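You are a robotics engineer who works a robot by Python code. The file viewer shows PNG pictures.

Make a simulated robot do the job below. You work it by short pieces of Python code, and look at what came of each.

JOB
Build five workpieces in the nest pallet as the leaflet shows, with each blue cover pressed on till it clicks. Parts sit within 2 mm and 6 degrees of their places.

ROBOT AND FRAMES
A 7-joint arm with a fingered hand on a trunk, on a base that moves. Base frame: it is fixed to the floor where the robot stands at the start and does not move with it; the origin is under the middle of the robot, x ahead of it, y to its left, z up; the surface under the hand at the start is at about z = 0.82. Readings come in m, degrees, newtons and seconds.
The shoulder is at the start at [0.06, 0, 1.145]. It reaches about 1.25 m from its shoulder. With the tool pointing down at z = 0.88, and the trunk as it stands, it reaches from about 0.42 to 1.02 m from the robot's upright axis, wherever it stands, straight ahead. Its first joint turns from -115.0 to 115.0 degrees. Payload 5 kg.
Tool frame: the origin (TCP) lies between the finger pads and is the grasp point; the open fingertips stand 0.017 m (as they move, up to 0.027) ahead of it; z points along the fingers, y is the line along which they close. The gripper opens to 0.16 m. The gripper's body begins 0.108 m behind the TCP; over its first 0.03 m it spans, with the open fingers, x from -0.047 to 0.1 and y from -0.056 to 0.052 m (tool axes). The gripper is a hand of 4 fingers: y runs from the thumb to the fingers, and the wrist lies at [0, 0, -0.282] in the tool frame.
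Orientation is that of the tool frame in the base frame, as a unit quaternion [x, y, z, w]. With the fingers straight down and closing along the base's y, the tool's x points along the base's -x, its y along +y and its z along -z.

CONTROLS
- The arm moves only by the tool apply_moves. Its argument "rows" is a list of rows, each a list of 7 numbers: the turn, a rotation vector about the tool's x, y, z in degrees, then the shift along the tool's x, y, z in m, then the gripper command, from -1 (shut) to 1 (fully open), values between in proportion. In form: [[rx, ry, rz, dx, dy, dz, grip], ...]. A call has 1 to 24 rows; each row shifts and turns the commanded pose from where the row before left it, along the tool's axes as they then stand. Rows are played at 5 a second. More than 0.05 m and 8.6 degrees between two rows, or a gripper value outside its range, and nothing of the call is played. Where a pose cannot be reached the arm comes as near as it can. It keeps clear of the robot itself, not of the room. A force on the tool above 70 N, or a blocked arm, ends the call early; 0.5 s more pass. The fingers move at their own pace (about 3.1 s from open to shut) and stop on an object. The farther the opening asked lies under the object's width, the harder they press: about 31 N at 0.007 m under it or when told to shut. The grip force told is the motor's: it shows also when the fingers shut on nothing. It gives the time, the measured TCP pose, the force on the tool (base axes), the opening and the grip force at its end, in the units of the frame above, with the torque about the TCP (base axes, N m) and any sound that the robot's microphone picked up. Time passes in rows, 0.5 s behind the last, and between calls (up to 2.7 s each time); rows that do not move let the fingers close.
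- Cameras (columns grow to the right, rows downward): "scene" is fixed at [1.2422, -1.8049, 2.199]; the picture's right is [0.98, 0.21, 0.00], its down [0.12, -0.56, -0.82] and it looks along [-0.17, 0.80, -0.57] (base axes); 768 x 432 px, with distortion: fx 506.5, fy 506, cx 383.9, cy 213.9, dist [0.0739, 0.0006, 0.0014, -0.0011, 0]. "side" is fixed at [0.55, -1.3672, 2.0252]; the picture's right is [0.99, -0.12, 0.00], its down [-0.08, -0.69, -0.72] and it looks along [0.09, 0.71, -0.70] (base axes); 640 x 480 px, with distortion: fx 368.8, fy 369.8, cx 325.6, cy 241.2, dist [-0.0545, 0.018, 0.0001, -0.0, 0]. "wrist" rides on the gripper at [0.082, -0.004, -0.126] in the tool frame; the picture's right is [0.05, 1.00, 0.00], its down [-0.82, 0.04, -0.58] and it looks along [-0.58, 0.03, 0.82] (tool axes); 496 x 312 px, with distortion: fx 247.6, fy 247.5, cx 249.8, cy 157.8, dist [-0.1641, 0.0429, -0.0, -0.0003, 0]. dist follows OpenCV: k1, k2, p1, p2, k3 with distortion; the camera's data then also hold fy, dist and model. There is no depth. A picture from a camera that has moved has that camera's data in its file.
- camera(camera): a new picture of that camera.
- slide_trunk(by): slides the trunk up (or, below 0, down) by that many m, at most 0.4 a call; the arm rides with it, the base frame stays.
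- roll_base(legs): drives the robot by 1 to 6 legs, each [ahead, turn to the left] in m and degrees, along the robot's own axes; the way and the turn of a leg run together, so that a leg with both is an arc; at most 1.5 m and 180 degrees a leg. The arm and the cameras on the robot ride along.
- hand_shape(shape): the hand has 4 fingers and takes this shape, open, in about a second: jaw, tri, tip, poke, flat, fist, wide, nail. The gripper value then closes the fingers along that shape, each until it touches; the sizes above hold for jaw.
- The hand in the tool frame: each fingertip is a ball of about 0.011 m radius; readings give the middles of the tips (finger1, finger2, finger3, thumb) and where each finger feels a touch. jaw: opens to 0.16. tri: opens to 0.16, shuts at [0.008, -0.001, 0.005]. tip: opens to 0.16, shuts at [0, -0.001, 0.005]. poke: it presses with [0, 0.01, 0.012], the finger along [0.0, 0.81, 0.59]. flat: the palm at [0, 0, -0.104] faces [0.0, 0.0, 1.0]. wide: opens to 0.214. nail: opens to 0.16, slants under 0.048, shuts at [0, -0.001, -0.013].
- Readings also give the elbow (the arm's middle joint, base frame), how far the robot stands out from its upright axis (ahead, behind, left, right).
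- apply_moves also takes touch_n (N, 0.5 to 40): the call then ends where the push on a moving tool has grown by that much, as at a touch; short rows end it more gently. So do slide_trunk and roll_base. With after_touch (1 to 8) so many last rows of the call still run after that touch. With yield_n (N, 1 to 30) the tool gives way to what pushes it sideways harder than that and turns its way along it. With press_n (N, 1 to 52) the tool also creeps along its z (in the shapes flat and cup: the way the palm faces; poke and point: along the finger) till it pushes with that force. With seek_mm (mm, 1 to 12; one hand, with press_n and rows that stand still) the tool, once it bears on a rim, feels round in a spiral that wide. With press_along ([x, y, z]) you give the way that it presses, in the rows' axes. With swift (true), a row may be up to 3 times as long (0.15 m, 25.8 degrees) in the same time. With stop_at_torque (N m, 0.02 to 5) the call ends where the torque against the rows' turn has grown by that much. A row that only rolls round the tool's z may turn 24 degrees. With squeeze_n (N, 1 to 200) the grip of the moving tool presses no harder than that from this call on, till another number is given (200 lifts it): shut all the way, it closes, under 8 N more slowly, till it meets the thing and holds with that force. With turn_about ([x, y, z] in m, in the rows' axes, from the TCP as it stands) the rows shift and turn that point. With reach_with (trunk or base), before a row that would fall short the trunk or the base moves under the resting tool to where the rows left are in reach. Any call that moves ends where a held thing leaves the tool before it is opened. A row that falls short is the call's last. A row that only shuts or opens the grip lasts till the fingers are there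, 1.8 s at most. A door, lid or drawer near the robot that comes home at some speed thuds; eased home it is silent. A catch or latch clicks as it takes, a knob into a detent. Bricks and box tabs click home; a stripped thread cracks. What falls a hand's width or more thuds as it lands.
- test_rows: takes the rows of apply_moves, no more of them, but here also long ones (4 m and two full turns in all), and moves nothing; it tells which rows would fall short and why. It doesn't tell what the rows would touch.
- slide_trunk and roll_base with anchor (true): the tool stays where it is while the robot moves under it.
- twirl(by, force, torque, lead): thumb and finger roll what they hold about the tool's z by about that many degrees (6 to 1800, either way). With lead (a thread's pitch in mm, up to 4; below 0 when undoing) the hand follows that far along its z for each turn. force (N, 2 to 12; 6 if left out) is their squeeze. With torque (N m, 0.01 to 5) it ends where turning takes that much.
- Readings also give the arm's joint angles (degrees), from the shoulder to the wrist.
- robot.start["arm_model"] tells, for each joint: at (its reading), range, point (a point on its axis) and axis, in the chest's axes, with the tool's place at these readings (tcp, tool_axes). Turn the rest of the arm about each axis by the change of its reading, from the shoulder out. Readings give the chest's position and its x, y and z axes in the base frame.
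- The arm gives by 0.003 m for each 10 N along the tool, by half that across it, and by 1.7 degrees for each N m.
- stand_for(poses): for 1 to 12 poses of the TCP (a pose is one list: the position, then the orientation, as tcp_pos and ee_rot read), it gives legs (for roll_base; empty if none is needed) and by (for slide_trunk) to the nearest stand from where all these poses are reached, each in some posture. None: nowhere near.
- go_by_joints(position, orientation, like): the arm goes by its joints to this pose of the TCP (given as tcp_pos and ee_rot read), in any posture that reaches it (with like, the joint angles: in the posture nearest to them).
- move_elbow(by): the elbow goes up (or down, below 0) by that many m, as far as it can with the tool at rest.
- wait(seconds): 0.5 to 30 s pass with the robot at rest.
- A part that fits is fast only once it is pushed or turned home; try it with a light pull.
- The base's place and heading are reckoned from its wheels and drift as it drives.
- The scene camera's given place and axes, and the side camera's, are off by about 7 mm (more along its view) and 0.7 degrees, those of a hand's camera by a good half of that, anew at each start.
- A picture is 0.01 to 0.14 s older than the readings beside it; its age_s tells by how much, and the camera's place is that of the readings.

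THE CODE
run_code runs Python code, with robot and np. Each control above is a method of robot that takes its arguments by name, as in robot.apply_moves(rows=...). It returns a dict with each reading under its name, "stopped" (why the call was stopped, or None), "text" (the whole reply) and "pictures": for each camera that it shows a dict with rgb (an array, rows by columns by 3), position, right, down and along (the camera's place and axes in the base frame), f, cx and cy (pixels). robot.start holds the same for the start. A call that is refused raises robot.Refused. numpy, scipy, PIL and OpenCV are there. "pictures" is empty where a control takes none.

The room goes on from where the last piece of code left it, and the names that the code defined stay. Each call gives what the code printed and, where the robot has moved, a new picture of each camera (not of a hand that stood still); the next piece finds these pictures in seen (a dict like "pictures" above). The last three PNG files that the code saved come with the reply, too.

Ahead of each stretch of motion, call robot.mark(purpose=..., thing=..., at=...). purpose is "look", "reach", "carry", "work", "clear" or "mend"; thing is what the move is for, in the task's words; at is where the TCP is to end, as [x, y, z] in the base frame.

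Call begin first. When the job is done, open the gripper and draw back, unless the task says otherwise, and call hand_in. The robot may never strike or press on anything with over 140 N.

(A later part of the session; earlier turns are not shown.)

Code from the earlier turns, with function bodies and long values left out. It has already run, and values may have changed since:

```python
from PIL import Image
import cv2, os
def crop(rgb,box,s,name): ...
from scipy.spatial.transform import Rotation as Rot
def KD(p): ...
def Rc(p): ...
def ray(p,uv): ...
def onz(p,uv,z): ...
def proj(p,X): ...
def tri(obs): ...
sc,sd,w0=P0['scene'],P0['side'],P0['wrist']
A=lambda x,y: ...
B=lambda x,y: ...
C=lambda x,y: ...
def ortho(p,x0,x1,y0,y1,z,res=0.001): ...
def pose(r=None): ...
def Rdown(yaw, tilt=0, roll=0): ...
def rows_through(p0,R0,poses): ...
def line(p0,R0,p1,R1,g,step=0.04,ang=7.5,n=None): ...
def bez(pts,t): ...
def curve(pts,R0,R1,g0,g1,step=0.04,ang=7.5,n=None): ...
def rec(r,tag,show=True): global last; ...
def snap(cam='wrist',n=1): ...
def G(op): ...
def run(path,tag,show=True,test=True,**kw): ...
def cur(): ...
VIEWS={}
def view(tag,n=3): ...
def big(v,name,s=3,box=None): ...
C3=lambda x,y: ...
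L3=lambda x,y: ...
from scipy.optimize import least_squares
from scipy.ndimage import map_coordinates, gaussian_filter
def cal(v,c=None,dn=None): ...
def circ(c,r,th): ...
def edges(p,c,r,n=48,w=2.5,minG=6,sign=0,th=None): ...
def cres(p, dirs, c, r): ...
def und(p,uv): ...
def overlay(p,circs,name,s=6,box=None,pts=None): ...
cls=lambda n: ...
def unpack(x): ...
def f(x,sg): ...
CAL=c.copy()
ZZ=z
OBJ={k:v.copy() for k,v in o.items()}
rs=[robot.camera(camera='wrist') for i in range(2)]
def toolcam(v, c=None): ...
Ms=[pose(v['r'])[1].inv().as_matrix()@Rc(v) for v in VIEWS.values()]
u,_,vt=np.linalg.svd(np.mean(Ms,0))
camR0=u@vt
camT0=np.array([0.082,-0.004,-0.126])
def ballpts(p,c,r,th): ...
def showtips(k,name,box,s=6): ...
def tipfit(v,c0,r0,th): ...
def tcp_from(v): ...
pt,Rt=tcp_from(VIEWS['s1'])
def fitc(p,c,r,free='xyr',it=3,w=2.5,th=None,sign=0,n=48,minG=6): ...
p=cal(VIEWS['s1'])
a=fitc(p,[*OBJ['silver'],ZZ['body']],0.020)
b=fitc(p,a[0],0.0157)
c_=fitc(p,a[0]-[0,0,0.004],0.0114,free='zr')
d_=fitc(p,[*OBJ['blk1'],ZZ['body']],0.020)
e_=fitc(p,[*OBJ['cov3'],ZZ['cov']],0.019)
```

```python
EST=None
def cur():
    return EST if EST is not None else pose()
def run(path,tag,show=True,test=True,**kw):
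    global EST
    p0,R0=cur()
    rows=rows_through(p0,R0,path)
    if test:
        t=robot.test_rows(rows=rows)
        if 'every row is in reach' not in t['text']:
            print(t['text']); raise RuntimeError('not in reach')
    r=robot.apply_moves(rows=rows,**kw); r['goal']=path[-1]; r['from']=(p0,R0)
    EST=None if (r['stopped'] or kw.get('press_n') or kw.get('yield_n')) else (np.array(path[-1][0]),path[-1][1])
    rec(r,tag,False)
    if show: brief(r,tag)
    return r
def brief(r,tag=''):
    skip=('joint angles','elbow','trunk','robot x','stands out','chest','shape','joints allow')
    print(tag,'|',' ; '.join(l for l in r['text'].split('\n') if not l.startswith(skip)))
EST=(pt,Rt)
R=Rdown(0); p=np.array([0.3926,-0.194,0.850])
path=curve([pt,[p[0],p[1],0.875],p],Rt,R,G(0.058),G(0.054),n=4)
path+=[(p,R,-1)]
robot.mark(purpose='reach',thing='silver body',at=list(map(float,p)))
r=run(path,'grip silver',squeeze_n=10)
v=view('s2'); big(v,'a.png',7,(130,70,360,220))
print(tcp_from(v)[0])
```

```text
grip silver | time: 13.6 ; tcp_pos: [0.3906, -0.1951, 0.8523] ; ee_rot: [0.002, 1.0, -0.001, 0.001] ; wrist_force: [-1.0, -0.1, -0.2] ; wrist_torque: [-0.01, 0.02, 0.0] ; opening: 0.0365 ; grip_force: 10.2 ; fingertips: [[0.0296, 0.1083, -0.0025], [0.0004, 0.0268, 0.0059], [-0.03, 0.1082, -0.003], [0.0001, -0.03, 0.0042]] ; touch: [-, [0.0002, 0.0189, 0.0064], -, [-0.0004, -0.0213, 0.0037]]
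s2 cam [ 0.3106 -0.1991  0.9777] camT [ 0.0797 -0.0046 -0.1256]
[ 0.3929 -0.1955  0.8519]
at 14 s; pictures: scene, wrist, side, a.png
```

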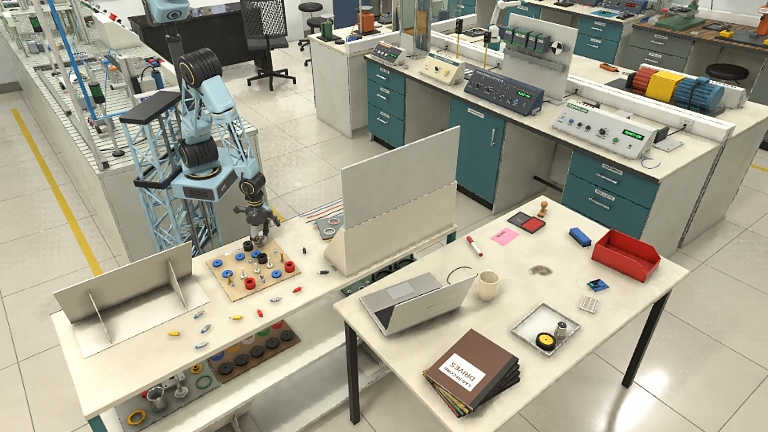

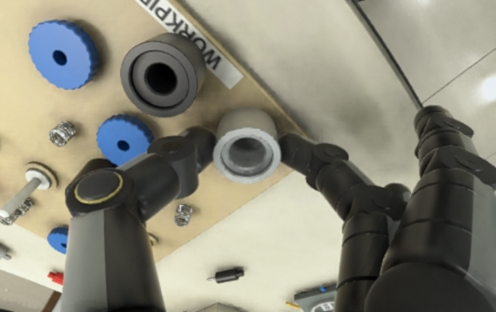

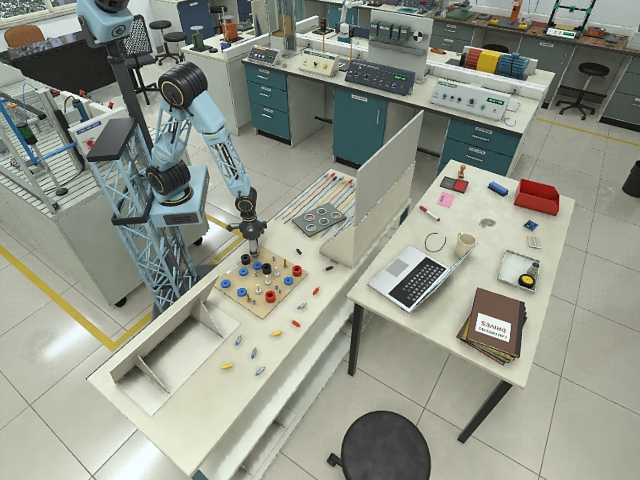

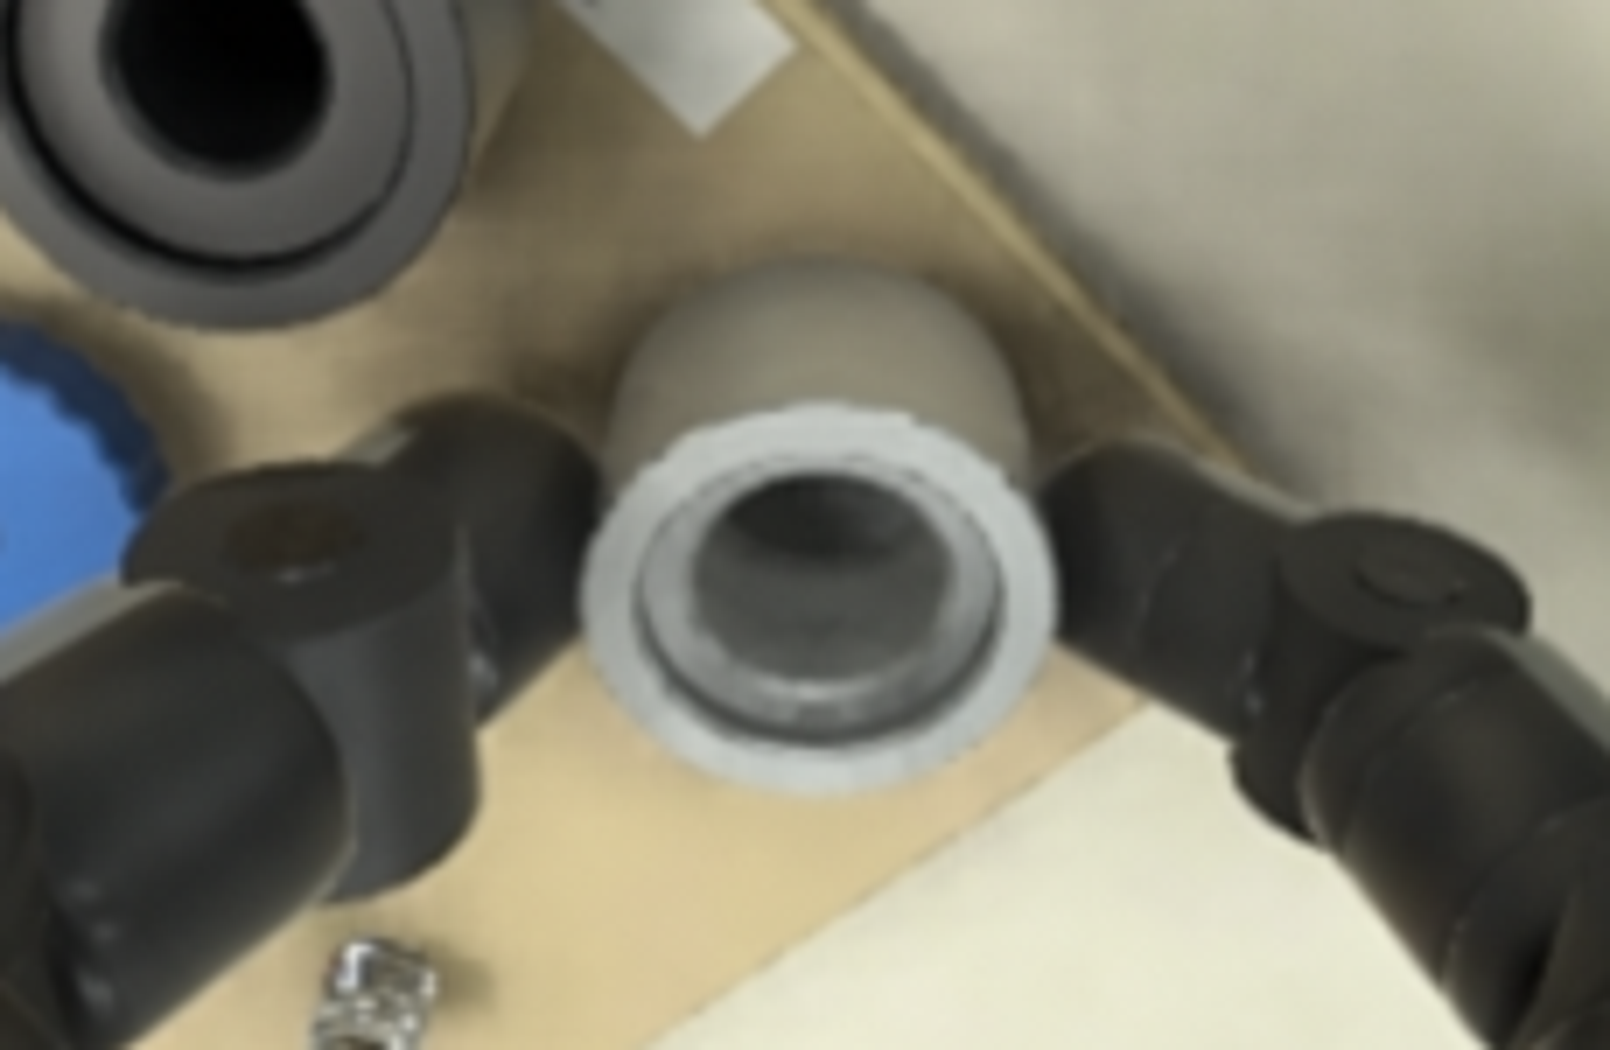

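```python
v=VIEWS['s2']; p=cal(v)
for n,r_ in (('blk1',0.0204),('cov3',0.0192),('silver',0.020)):
    print(n,fitc(p,[*OBJ[n],ZZ[cls(n)]],r_,free='xyz')[:4])
p=cal(VIEWS['s1'])
for n,r_ in (('blk1',0.0204),('cov3',0.0192),('silver',0.020)):
    print(n,fitc(p,[*OBJ[n],ZZ[cls(n)]],r_,free='xyz')[:4])
# nests
Bz=lambda x,y:(270+x/12-.5,160+y/12-.5)
nsd=dict(nS=Bz(492,811),nB1=Bz(648,737),nR1=Bz(793,662),nR2=Bz(474,689),nB2=Bz(622,616))
print('s1',onz(cal(VIEWS['s1']),[C3(974,833),C3(1005,889),C3(877,800)],0.84))
print('side',onz(sd,list(nsd.values()),0.84),onz(sd,[Bz(470,915),Bz(262,718)],0.84))
print('side ref',onz(sd,B(868,517),0.855),OBJ['red1'],onz(sd,B(702,437),0.855),OBJ['silver'])
print('panel foot',tri([(cal(VIEWS['s1']),C3(662,820)),(cal(w0),C3(942,450))]),tri([(cal(VIEWS['s1']),C3(665,878)),(cal(w0),C3(955,475))]))
print('slope top',tri([(cal(w0),C3(830,826)),(sd,B(1098,345)),(sc,A(1212,235))]))
# hand outline in plane
for k,pts in (('s2',[(170,146),(98,185),(328,152),(393,192),(440,122)]),('s1',[C3(445,440),C3(235,573),C3(1040,467),C3(1180,607)]),('b1',[C3(270,437),C3(247,570),C3(1190,490)])):
    t=toolcam(VIEWS[k]); d=ray(t,pts); tt=(0.014-t['position'][0])/d[:,0]; print(k,(t['position']+d*tt[:,None]))
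```

```text
blk1 (array([ 0.3472, -0.2438,  0.855 ]), 0.0204, 0.43813832412449377, 25)
cov3 (array([ 0.3406, -0.3105,  0.8408]), 0.0192, 0.1275639571314556, 47)
silver (array([ 0.3952, -0.198 ,  0.8499]), 0.02, 0.6338080216531202, 21)
blk1 (array([ 0.349 , -0.2446,  0.855 ]), 0.0204, 0.0935939444250982, 47)
cov3 (array([ 0.3398, -0.3089,  0.8408]), 0.0192, 0.20422926034096217, 48)
silver (array([ 0.3935, -0.1981,  0.8551]), 0.02, 0.19749508872778082, 48)
s1 [[ 0.651  -0.0723  0.84  ]
 [ 0.7155 -0.037   0.84  ]
 [ 0.6195 -0.1266  0.84  ]]
side [[ 0.6369 -0.0507  0.84  ]
 [ 0.7041 -0.0136  0.84  ]
 [ 0.7693  0.026   0.84  ]
 [ 0.6363  0.0249  0.84  ]
 [ 0.7022  0.0643  0.84  ]] [[ 0.6228 -0.11    0.84  ]
 [ 0.5485  0.0172  0.84  ]]
side ref [ 0.5529 -0.322   0.855 ] [ 0.5669 -0.3404] [ 0.3762 -0.181   0.855 ] [ 0.3928 -0.1977]
panel foot (array([ 0.68  , -0.2263,  0.8197]), [array([0.7, 0.6]), array([-0.5, -0.4])]) (array([ 0.6811, -0.2228,  0.8506]), [array([0.4, 0.3]), array([-0.3, -0.2])])
slope top (array([ 0.7793, -0.3196,  1.0638]), [array([-1.1,  2. ]), array([-2.4,  1.5]), array([ 2.2, -0.8])])
s2 [[ 0.014  -0.0431 -0.0205]
 [ 0.014  -0.0663 -0.053 ]
 [ 0.014   0.0399 -0.0193]
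 [ 0.014   0.063  -0.0499]
 [ 0.014   0.1491  0.0331]]
s1 [[ 0.014  -0.0545 -0.0217]
 [ 0.014  -0.0734 -0.0573]
 [ 0.014   0.0495 -0.0217]
 [ 0.014   0.0598 -0.0563]]
b1 [[ 0.014  -0.0868 -0.023 ]
 [ 0.014  -0.072  -0.0565]
 [ 0.014   0.0768 -0.0267]]
at 14 s; pictures: none, as the robot has not moved
```

```python
p0,R0=cur()
p=np.array([0.652,-0.07,0.965]); R=Rdown(0)
path=[(p0+[0,0,0.012],R0,-1)]+curve([p0+[0,0,0.012],p0+[0,0,0.11],(0.55,-0.12,0.985),p],R0,R,-1,-1)
robot.mark(purpose='carry',thing='silver body',at=[0.652,-0.07,0.862])
r=run(path,'carry silver')
v=view('p1'); big(v,'a.png',3); big(v,'b.png',7,(190,60,400,240))
```

```text
carry silver | time: 16.3 ; tcp_pos: [0.6495, -0.0699, 0.9649] ; ee_rot: [0.002, 1.0, -0.001, 0.0] ; wrist_force: [-1.0, 0.5, -0.6] ; wrist_torque: [-0.01, 0.0, 0.04] ; opening: 0.0365 ; grip_force: 10.2 ; fingertips: [[0.0304, 0.0956, 0.0041], [0.0004, 0.0268, 0.0059], [-0.0298, 0.094, 0.0034], [0.0001, -0.03, 0.0042]] ; touch: [-, [0.0001, 0.0187, 0.0063], -, [-0.0005, -0.0207, 0.0035]]
p1 cam [ 0.5706 -0.0721  1.0906] camT [ 0.0789 -0.0028 -0.1257]
at 16 s; pictures: scene, wrist, side, a.png, b.png
```

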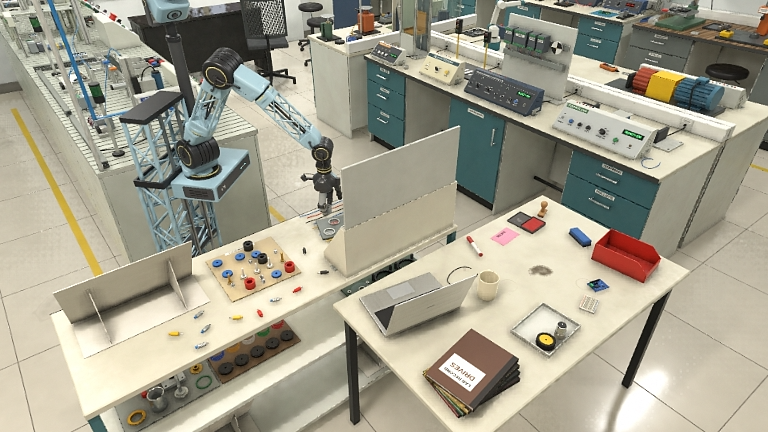

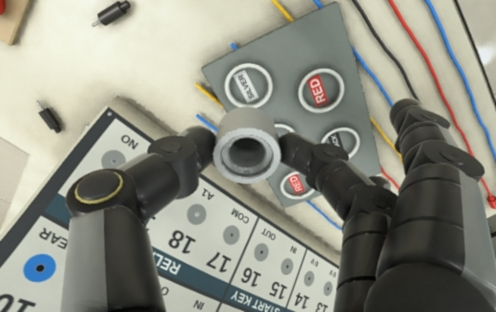

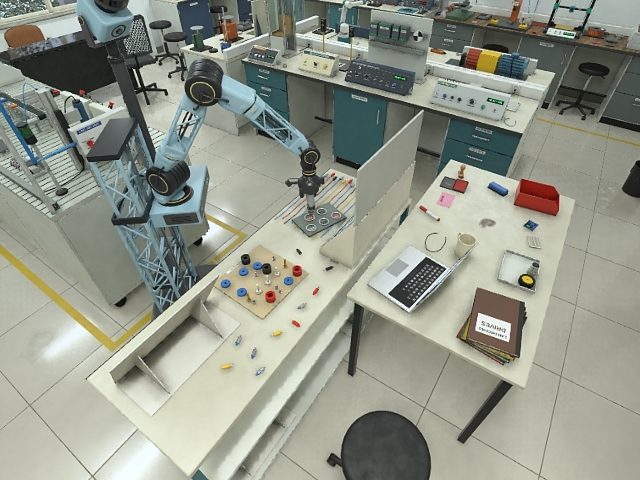

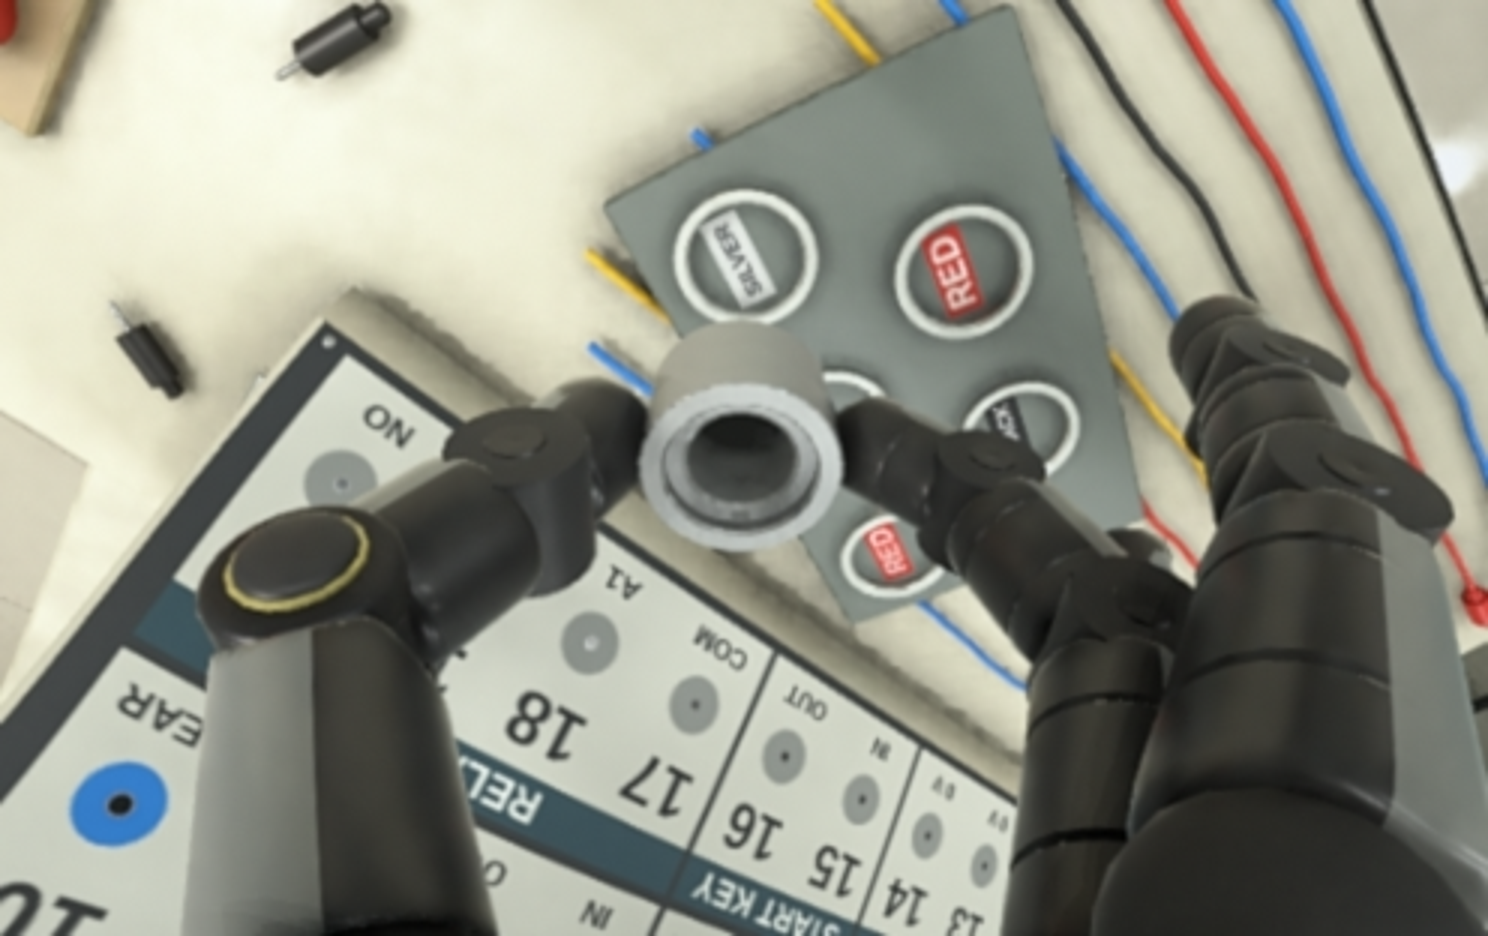

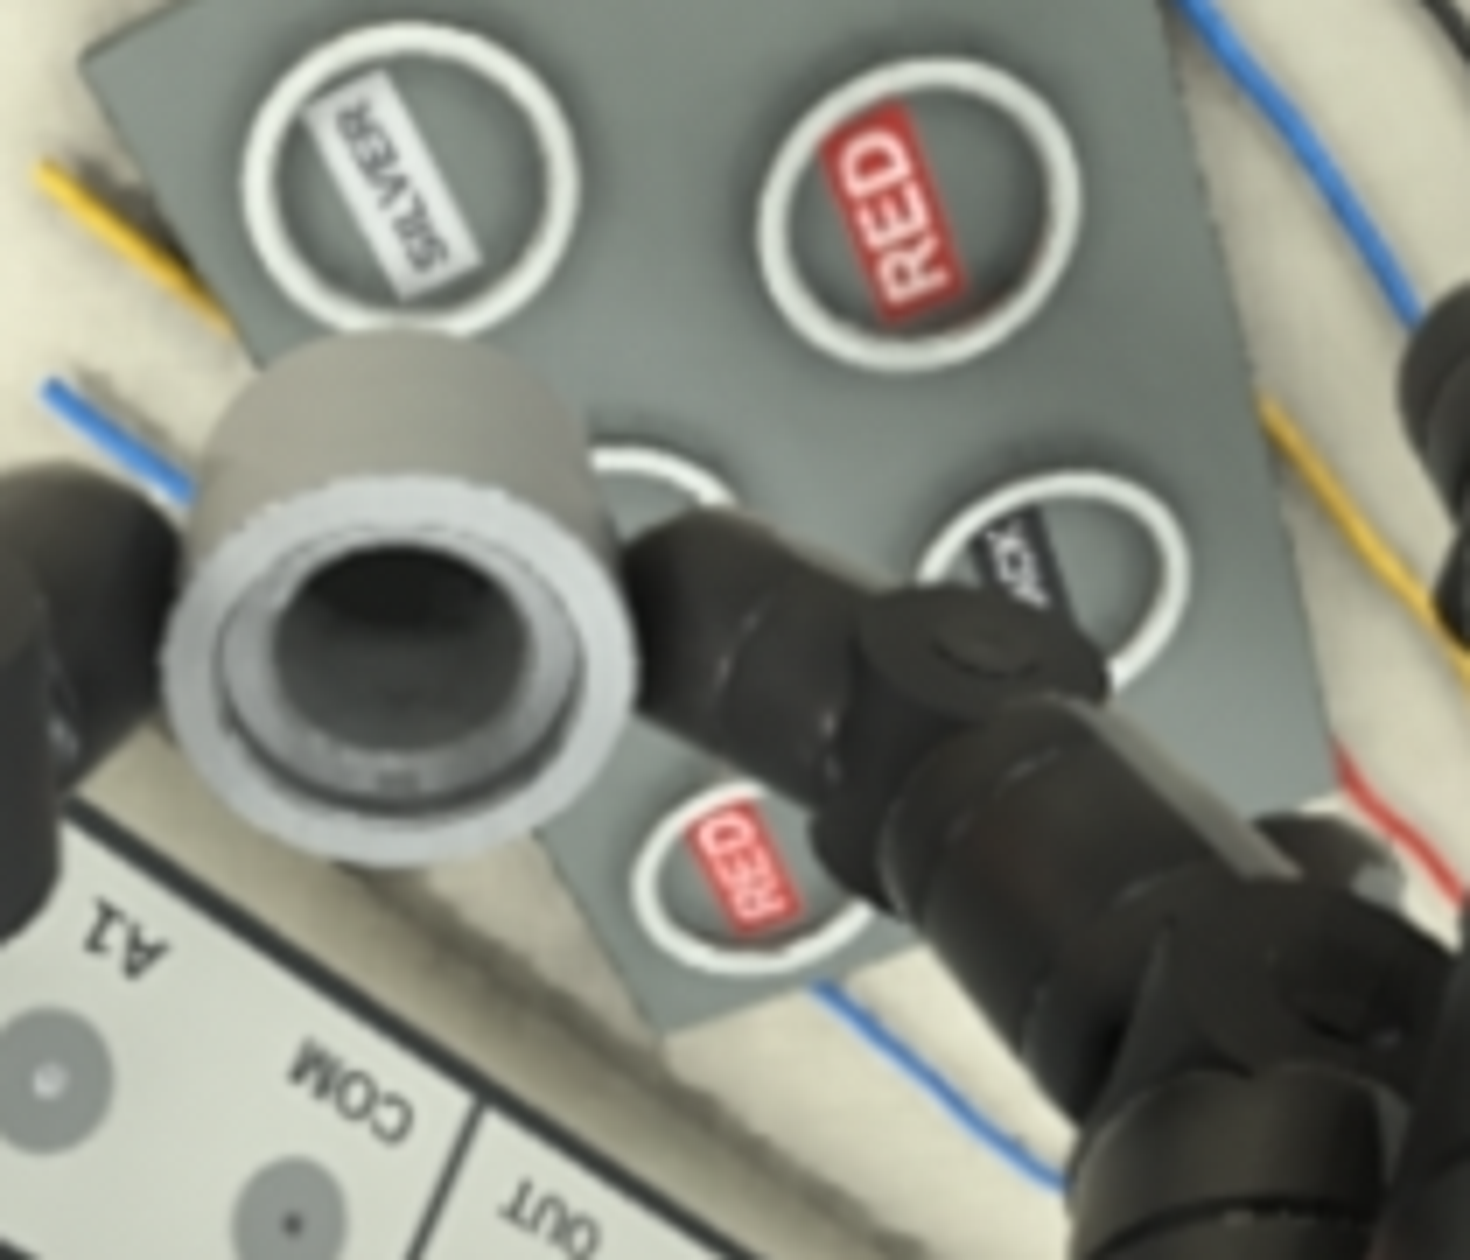

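```python
def gradscore(p,circs,n=40):
    # sum of colour steps across projected circles
    img=p['rgbf']; tot=0
    th=np.linspace(0,2*np.pi,n,endpoint=False)
    for c,r in circs:
        u=proj(p,circ(c,r,th)); u0=proj(p,np.array(c,float)); N=u-u0; N/=np.linalg.norm(N,axis=1,keepdims=True)
        a=cv2.remap(img,*[np.float32(q[None]) for q in (u+N*0.8).T],cv2.INTER_LINEAR,borderMode=cv2.BORDER_REPLICATE)[0]
        b=cv2.remap(img,*[np.float32(q[None]) for q in (u-N*0.8).T],cv2.INTER_LINEAR,borderMode=cv2.BORDER_REPLICATE)[0]
        ok=(u[:,0]>2)&(u[:,0]<493)&(u[:,1]>2)&(u[:,1]<309)
        tot+=(np.sqrt(np.linalg.norm(a-b,axis=1))*ok).sum()
    return tot
def coarse(p,circs,rng=0.004,st=0.0007,zs=(0,)):
    best=(-1,None)
    for dz in zs:
      for dx in np.arange(-rng,rng+1e-9,st):
        for dy in np.arange(-rng,rng+1e-9,st):
            d=np.array([dx,dy,dz]); s=gradscore(p,[(np.array(c)+d,r) for c,r in circs])
            if s>best[0]: best=(s,d)
    return best[1]
vp=VIEWS['p1']; p=cal(vp)
X,e=tri([(p,C3(746,259)),(cal(VIEWS['s1']),C3(974,833))]); print(X,e)
zr=0.839
NEST={k:onz(p,u,zr)[:2] for k,u in dict(nS=C3(746,259),nR2=C3(964,271),nB2=C3(1022,430),nR1=C3(897,556)).items()}
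NEST['nB1']=(NEST['nS']+NEST['nR1'])/2
for k in NEST:
    a=fitc(p,[*NEST[k],zr],0.0245,sign=-1,w=2); b=fitc(p,[*NEST[k],zr],0.021,sign=1,w=2); print(k,a[:4],b[:4])
for k in ('s2','p1'):
    t=toolcam(VIEWS[k]); c0=np.array([-0.001,-0.002,-0.003]); d=coarse(t,[(c0,0.02),(c0,0.0156)])
    a=fitc(t,c0+d,0.020,free='xyz'); print(k,'held',a[:4],fitc(t,a[0],0.0156,free='xyr')[:4])
hb=a[0]
overlay(t,[(hb,0.02),(hb+[0,0,0.030],0.02),(hb+[0,0,0.005],0.0112)],'a.png',12,(200,95,300,195))
overlay(p,[([*NEST[k],zr],r) for k in NEST for r in (0.0245,0.021)],'b.png',7,(190,50,400,220))
```

```text
[ 0.6539 -0.0712  0.8384] [array([-0.,  0.]), array([ 0., -0.])]
nS (array([ 0.6545, -0.0713,  0.839 ]), np.float64(0.025017018094987253), 0.06123646846067885, 45) (array([ 0.654 , -0.0712,  0.839 ]), np.float64(0.02054903547218306), 0.12221916484322773, 48)
nR2 (array([0.6539, 0.0068, 0.839 ]), np.float64(0.024973515812808714), 0.05137599634153543, 48) (array([0.6535, 0.0067, 0.839 ]), np.float64(0.020617025604485587), 0.14635080670596684, 48)
nB2 (array([0.7202, 0.0443, 0.839 ]), np.float64(0.025145023761458375), 0.04653542950738222, 34) (array([0.7195, 0.0443, 0.839 ]), np.float64(0.02055611990905805), 0.19682959162157818, 41)
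nR1 (array([0.7868, 0.0041, 0.839 ]), np.float64(0.02536054969485593), 0.07135375490295315, 38) (array([0.7861, 0.0033, 0.839 ]), np.float64(0.020124750746775433), 0.09322360311276148, 34)
nB1 (array([ 0.7207, -0.0335,  0.839 ]), np.float64(0.025080681655754937), 0.08394505910843844, 18) (array([ 0.7206, -0.034 ,  0.839 ]), np.float64(0.021170883514322954), 0.057900032879762475, 12)
s2 held (array([-0.0003, -0.0029, -0.0071]), 0.02, 0.18346273101671898, 48) (array([-0.0002, -0.0029, -0.0071]), np.float64(0.01579671245590601), 0.15215302229196648, 44)
p1 held (array([-0.0005, -0.0029, -0.0069]), 0.02, 0.19403408210222522, 48) (array([-0.0003, -0.0029, -0.0069]), np.float64(0.015819593493352498), 0.15899923252905257, 48)
at 16 s; pictures: a.png, b.png
```

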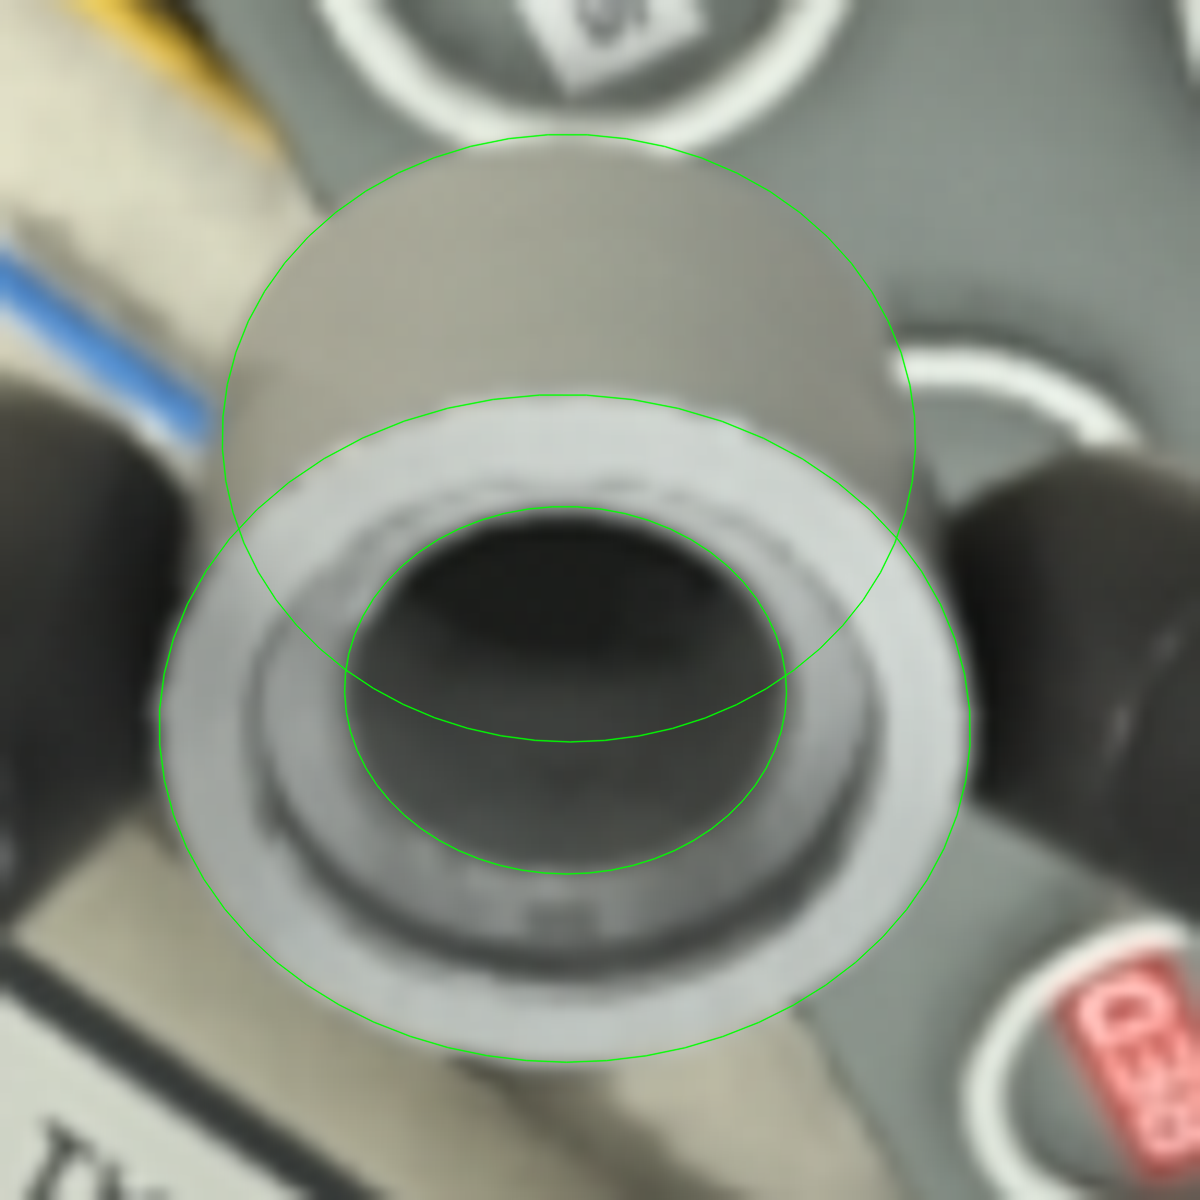

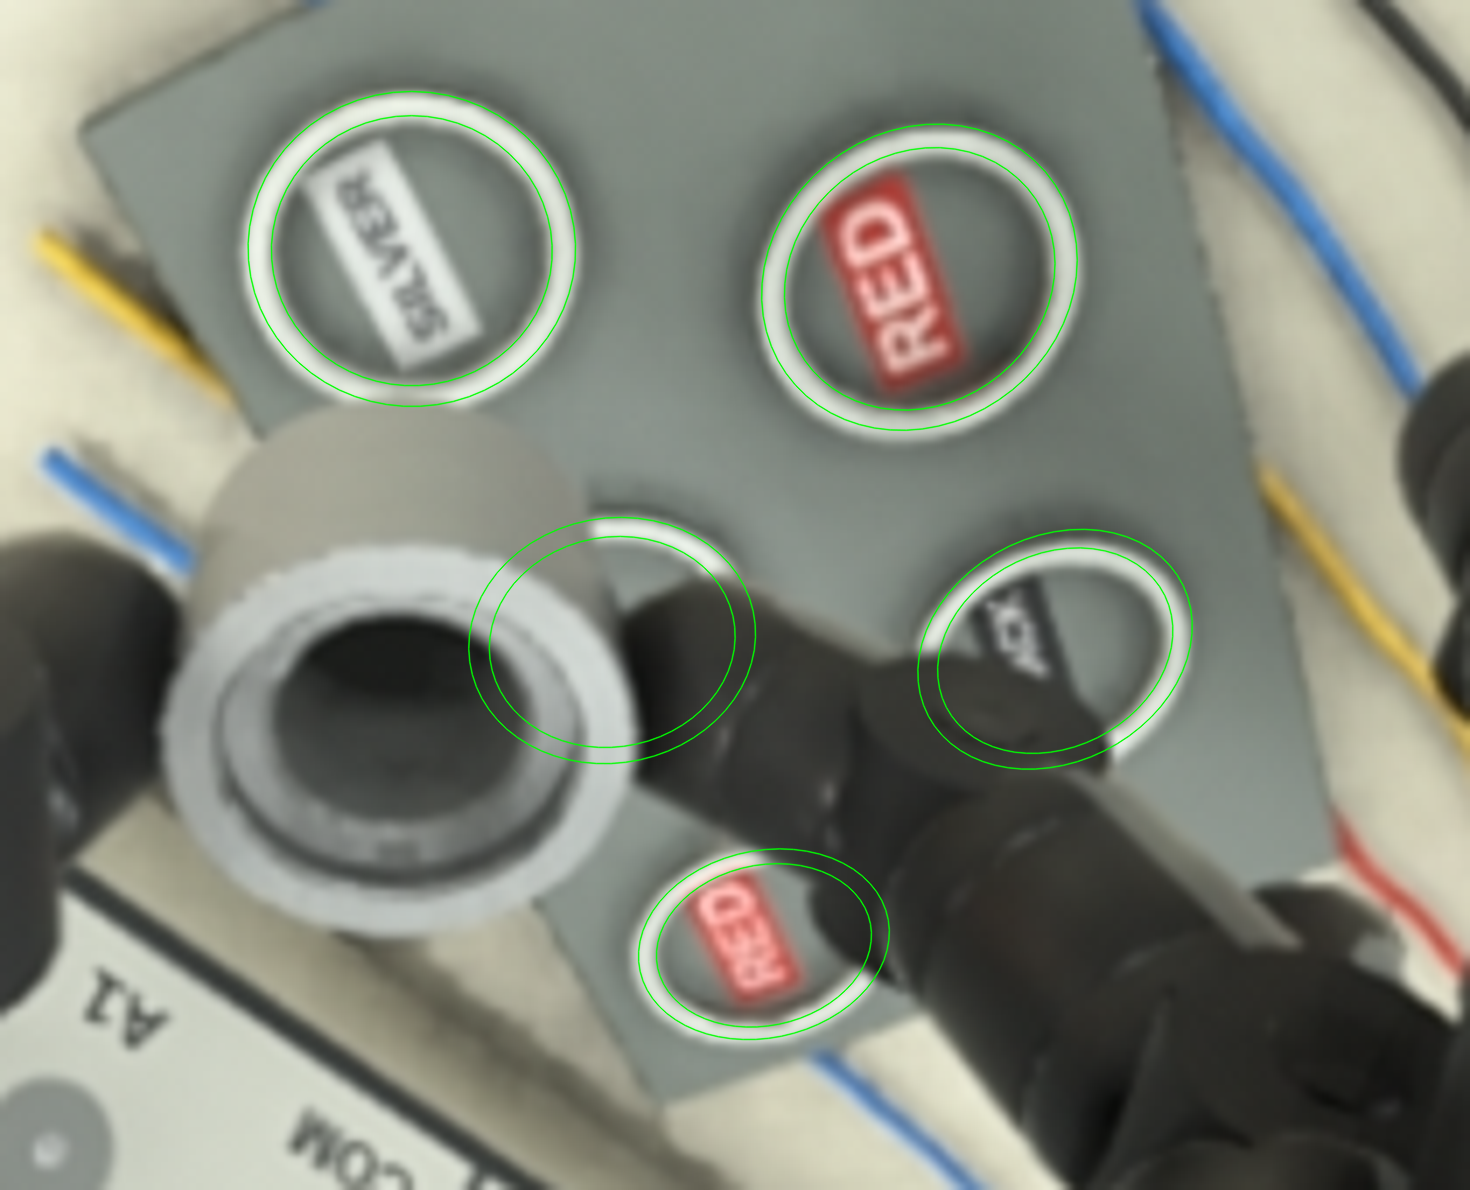

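```python
NEST=dict(nS=np.array([0.6545,-0.0713]),nR2=np.array([0.6539,0.0068]),nB2=np.array([0.7202,0.0443]),nR1=np.array([0.7868,0.0040]),nB1=np.array([0.7207,-0.0336]))
ZR=0.839
pt,Rt=tcp_from(VIEWS['p1']); print(pt,EST[0]); EST=(pt,Rt)
R=Rdown(0)
hbot=hb+[0,0,0.030]
p=np.r_[NEST['nS'],ZR+0.010]-R.apply(hbot); print(p)
r=run(curve([pt,[p[0],p[1],p[2]+0.03],p],Rt,R,-1,-1,n=4),'hover silver')
v=view('p2'); big(v,'a.png',6,(170,30,440,210))
```

```text
[ 0.6523 -0.0686  0.9644] [ 0.652 -0.07   0.965]
[ 0.654  -0.0684  0.8721]
hover silver | time: 17.8 ; tcp_pos: [0.6542, -0.0707, 0.8726] ; ee_rot: [0.002, 1.0, 0.0, 0.002] ; wrist_force: [-0.2, 0.1, -0.4] ; wrist_torque: [0.02, 0.01, 0.01] ; opening: 0.0365 ; grip_force: 10.4 ; fingertips: [[0.0304, 0.0956, 0.0041], [0.0004, 0.0268, 0.0059], [-0.0298, 0.094, 0.0034], [0.0001, -0.03, 0.0042]] ; touch: [-, [0.0004, 0.0187, 0.0061], -, [-0.0001, -0.0211, 0.0045]]
p2 cam [ 0.5718 -0.0742  0.9999] camT [ 0.0819 -0.0038 -0.1276]
at 18 s; pictures: scene, wrist, side, a.png
```

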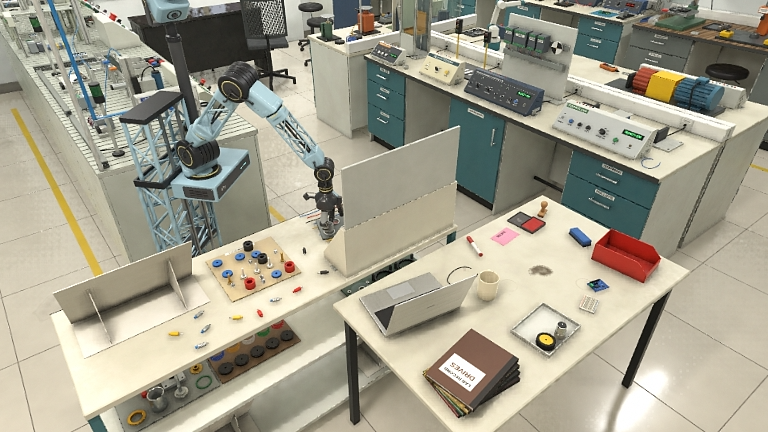

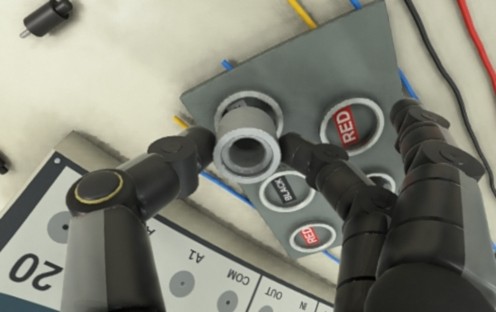

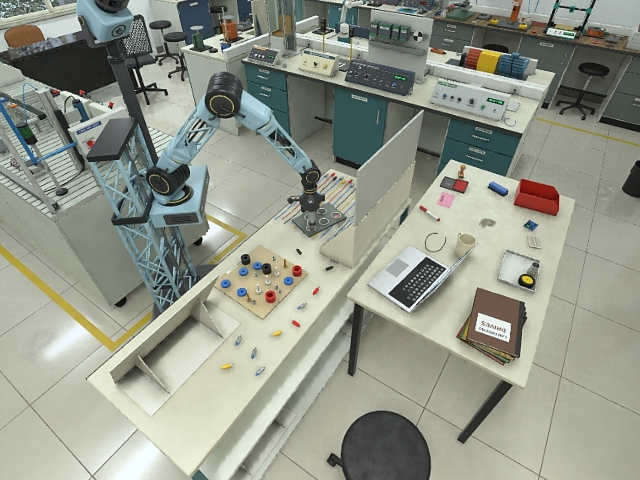

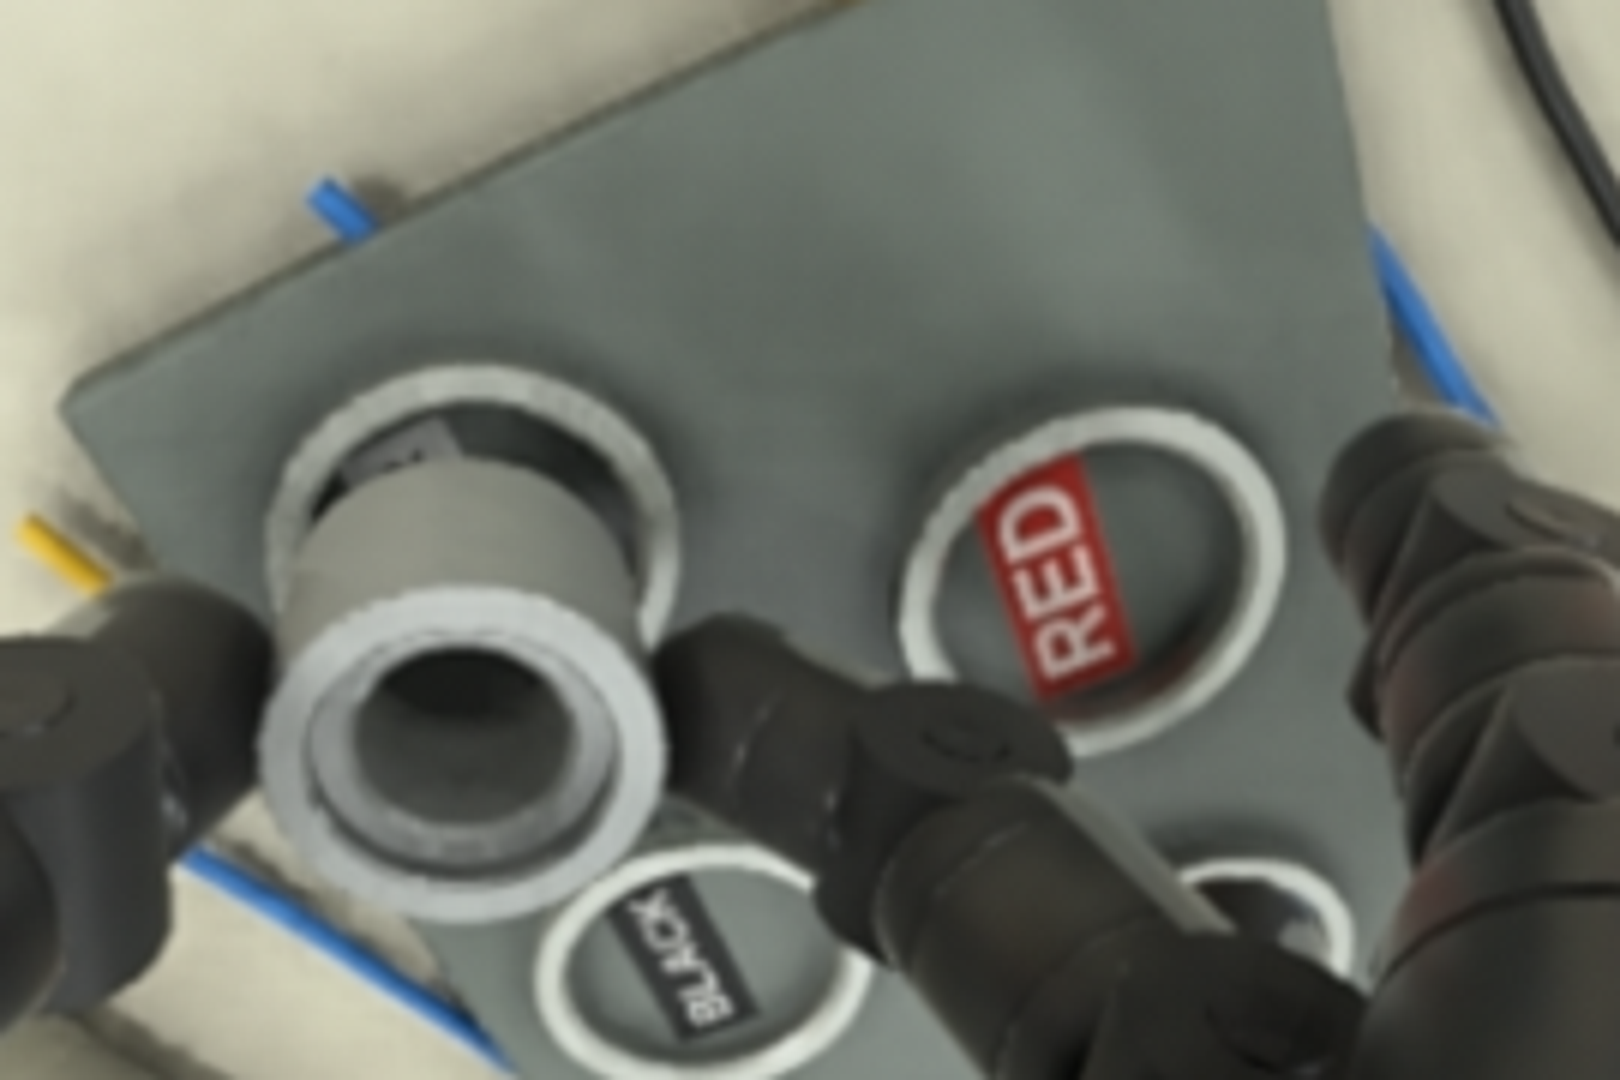

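```python
def locate(v,circs,rng=0.004,zs=(-0.002,0,0.002),prior=0.003,verbose=True):
    # circs: (centre, radius, sign); solves the view's position error
    v['dn']=np.zeros(3); p=cal(v)
    dn=-coarse(p,[(c,r) for c,r,s in circs],rng=rng,st=0.0008,zs=zs)
    for it in range(3):
        p=cal(v,dn=dn); Ds=[]
        for c,r,s in circs:
            E=edges(p,c,r,n=60,w=1.6 if it==0 else 1.1,sign=s,minG=8)
            if len(E)>=4: Ds.append((und(p,E),np.array(c,float),r))
        f=lambda x:np.r_[np.concatenate([cres(cal(v,dn=x),D,c,r) for D,c,r in Ds]),x/prior*0.25]
        s=least_squares(f,dn,x_scale=1e-3,loss='cauchy',f_scale=0.2); dn=s.x
    v['dn']=dn; res=s.fun[:-3]
    cov=np.linalg.inv(s.jac.T@s.jac)*0.2**2
    if verbose: print('dn mm',dn*1e3,'med',np.median(np.abs(res)).round(3),'inl',(np.abs(res)<0.4).sum(),'/',len(res),'sd',np.sqrt(np.diag(cov))*1e3)
    return dn
rings=lambda ks=None:[([*NEST[k],ZR],0.025,-1) for k in (ks or NEST)]
v=VIEWS['p2']; locate(v,rings()); p=cal(v)
for k in NEST:
    try: print(k,fitc(p,[*NEST[k],ZR],0.025,free='xy',sign=-1,w=1.5)[:4],NEST[k])
    except Exception as e: print(k,e)
print(fitc(p,[*NEST['nS'],ZR],0.021,free='r',sign=1,w=1.5)[:4],fitc(p,[*NEST['nR2'],ZR],0.021,free='r',sign=1,w=1.5,th=np.linspace(1.8,4.2,20))[:4])
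t=toolcam(v); a=fitc(t,hb,0.020,free='xyz'); print(a[:4])
pt,Rt=tcp_from(v); print(pt,Rt.as_quat(),'bottom',pt+Rt.apply(a[0]+[0,0,0.03]),NEST['nS'])
overlay(p,[([*NEST[k],ZR],r) for k in NEST for r in (0.025,0.021)],'b.png',7,(190,70,410,260))
```

```text
dn mm [ 1.1073  1.2768 -1.9903] med 0.131 inl 205 / 221 sd [0.0527 0.0378 0.0667]
nS (array([ 0.6543, -0.0711,  0.839 ]), 0.025, 0.16895710544447262, 32) [ 0.6545 -0.0713]
nR2 (array([0.6539, 0.0069, 0.839 ]), 0.025, 0.09004683609527263, 41) [0.6539 0.0068]
nB2 (array([0.72  , 0.0441, 0.839 ]), 0.025, 0.06576930301768077, 18) [0.7202 0.0443]
nR1 (array([0.7868, 0.0038, 0.839 ]), 0.025, 0.07526119149384096, 48) [0.7868 0.004 ]
nB1 (array([ 0.7207, -0.0337,  0.839 ]), 0.025, 0.07935933121379815, 41) [ 0.7207 -0.0336]
(array([ 0.6545, -0.0713,  0.839 ]), np.float64(0.020810312652748242), 0.4427098995754426, 30) (array([0.6539, 0.0068, 0.839 ]), np.float64(0.02071079228085222), 0.21620823454281213, 20)
(array([-0.0003, -0.0029, -0.0071]), 0.02, 0.245042753505298, 47)
[ 0.6556 -0.0692  0.8723] [0.002  1.     0.0002 0.0026] bottom [ 0.656  -0.0721  0.8495] [ 0.6545 -0.0713]
at 18 s; pictures: b.png
```

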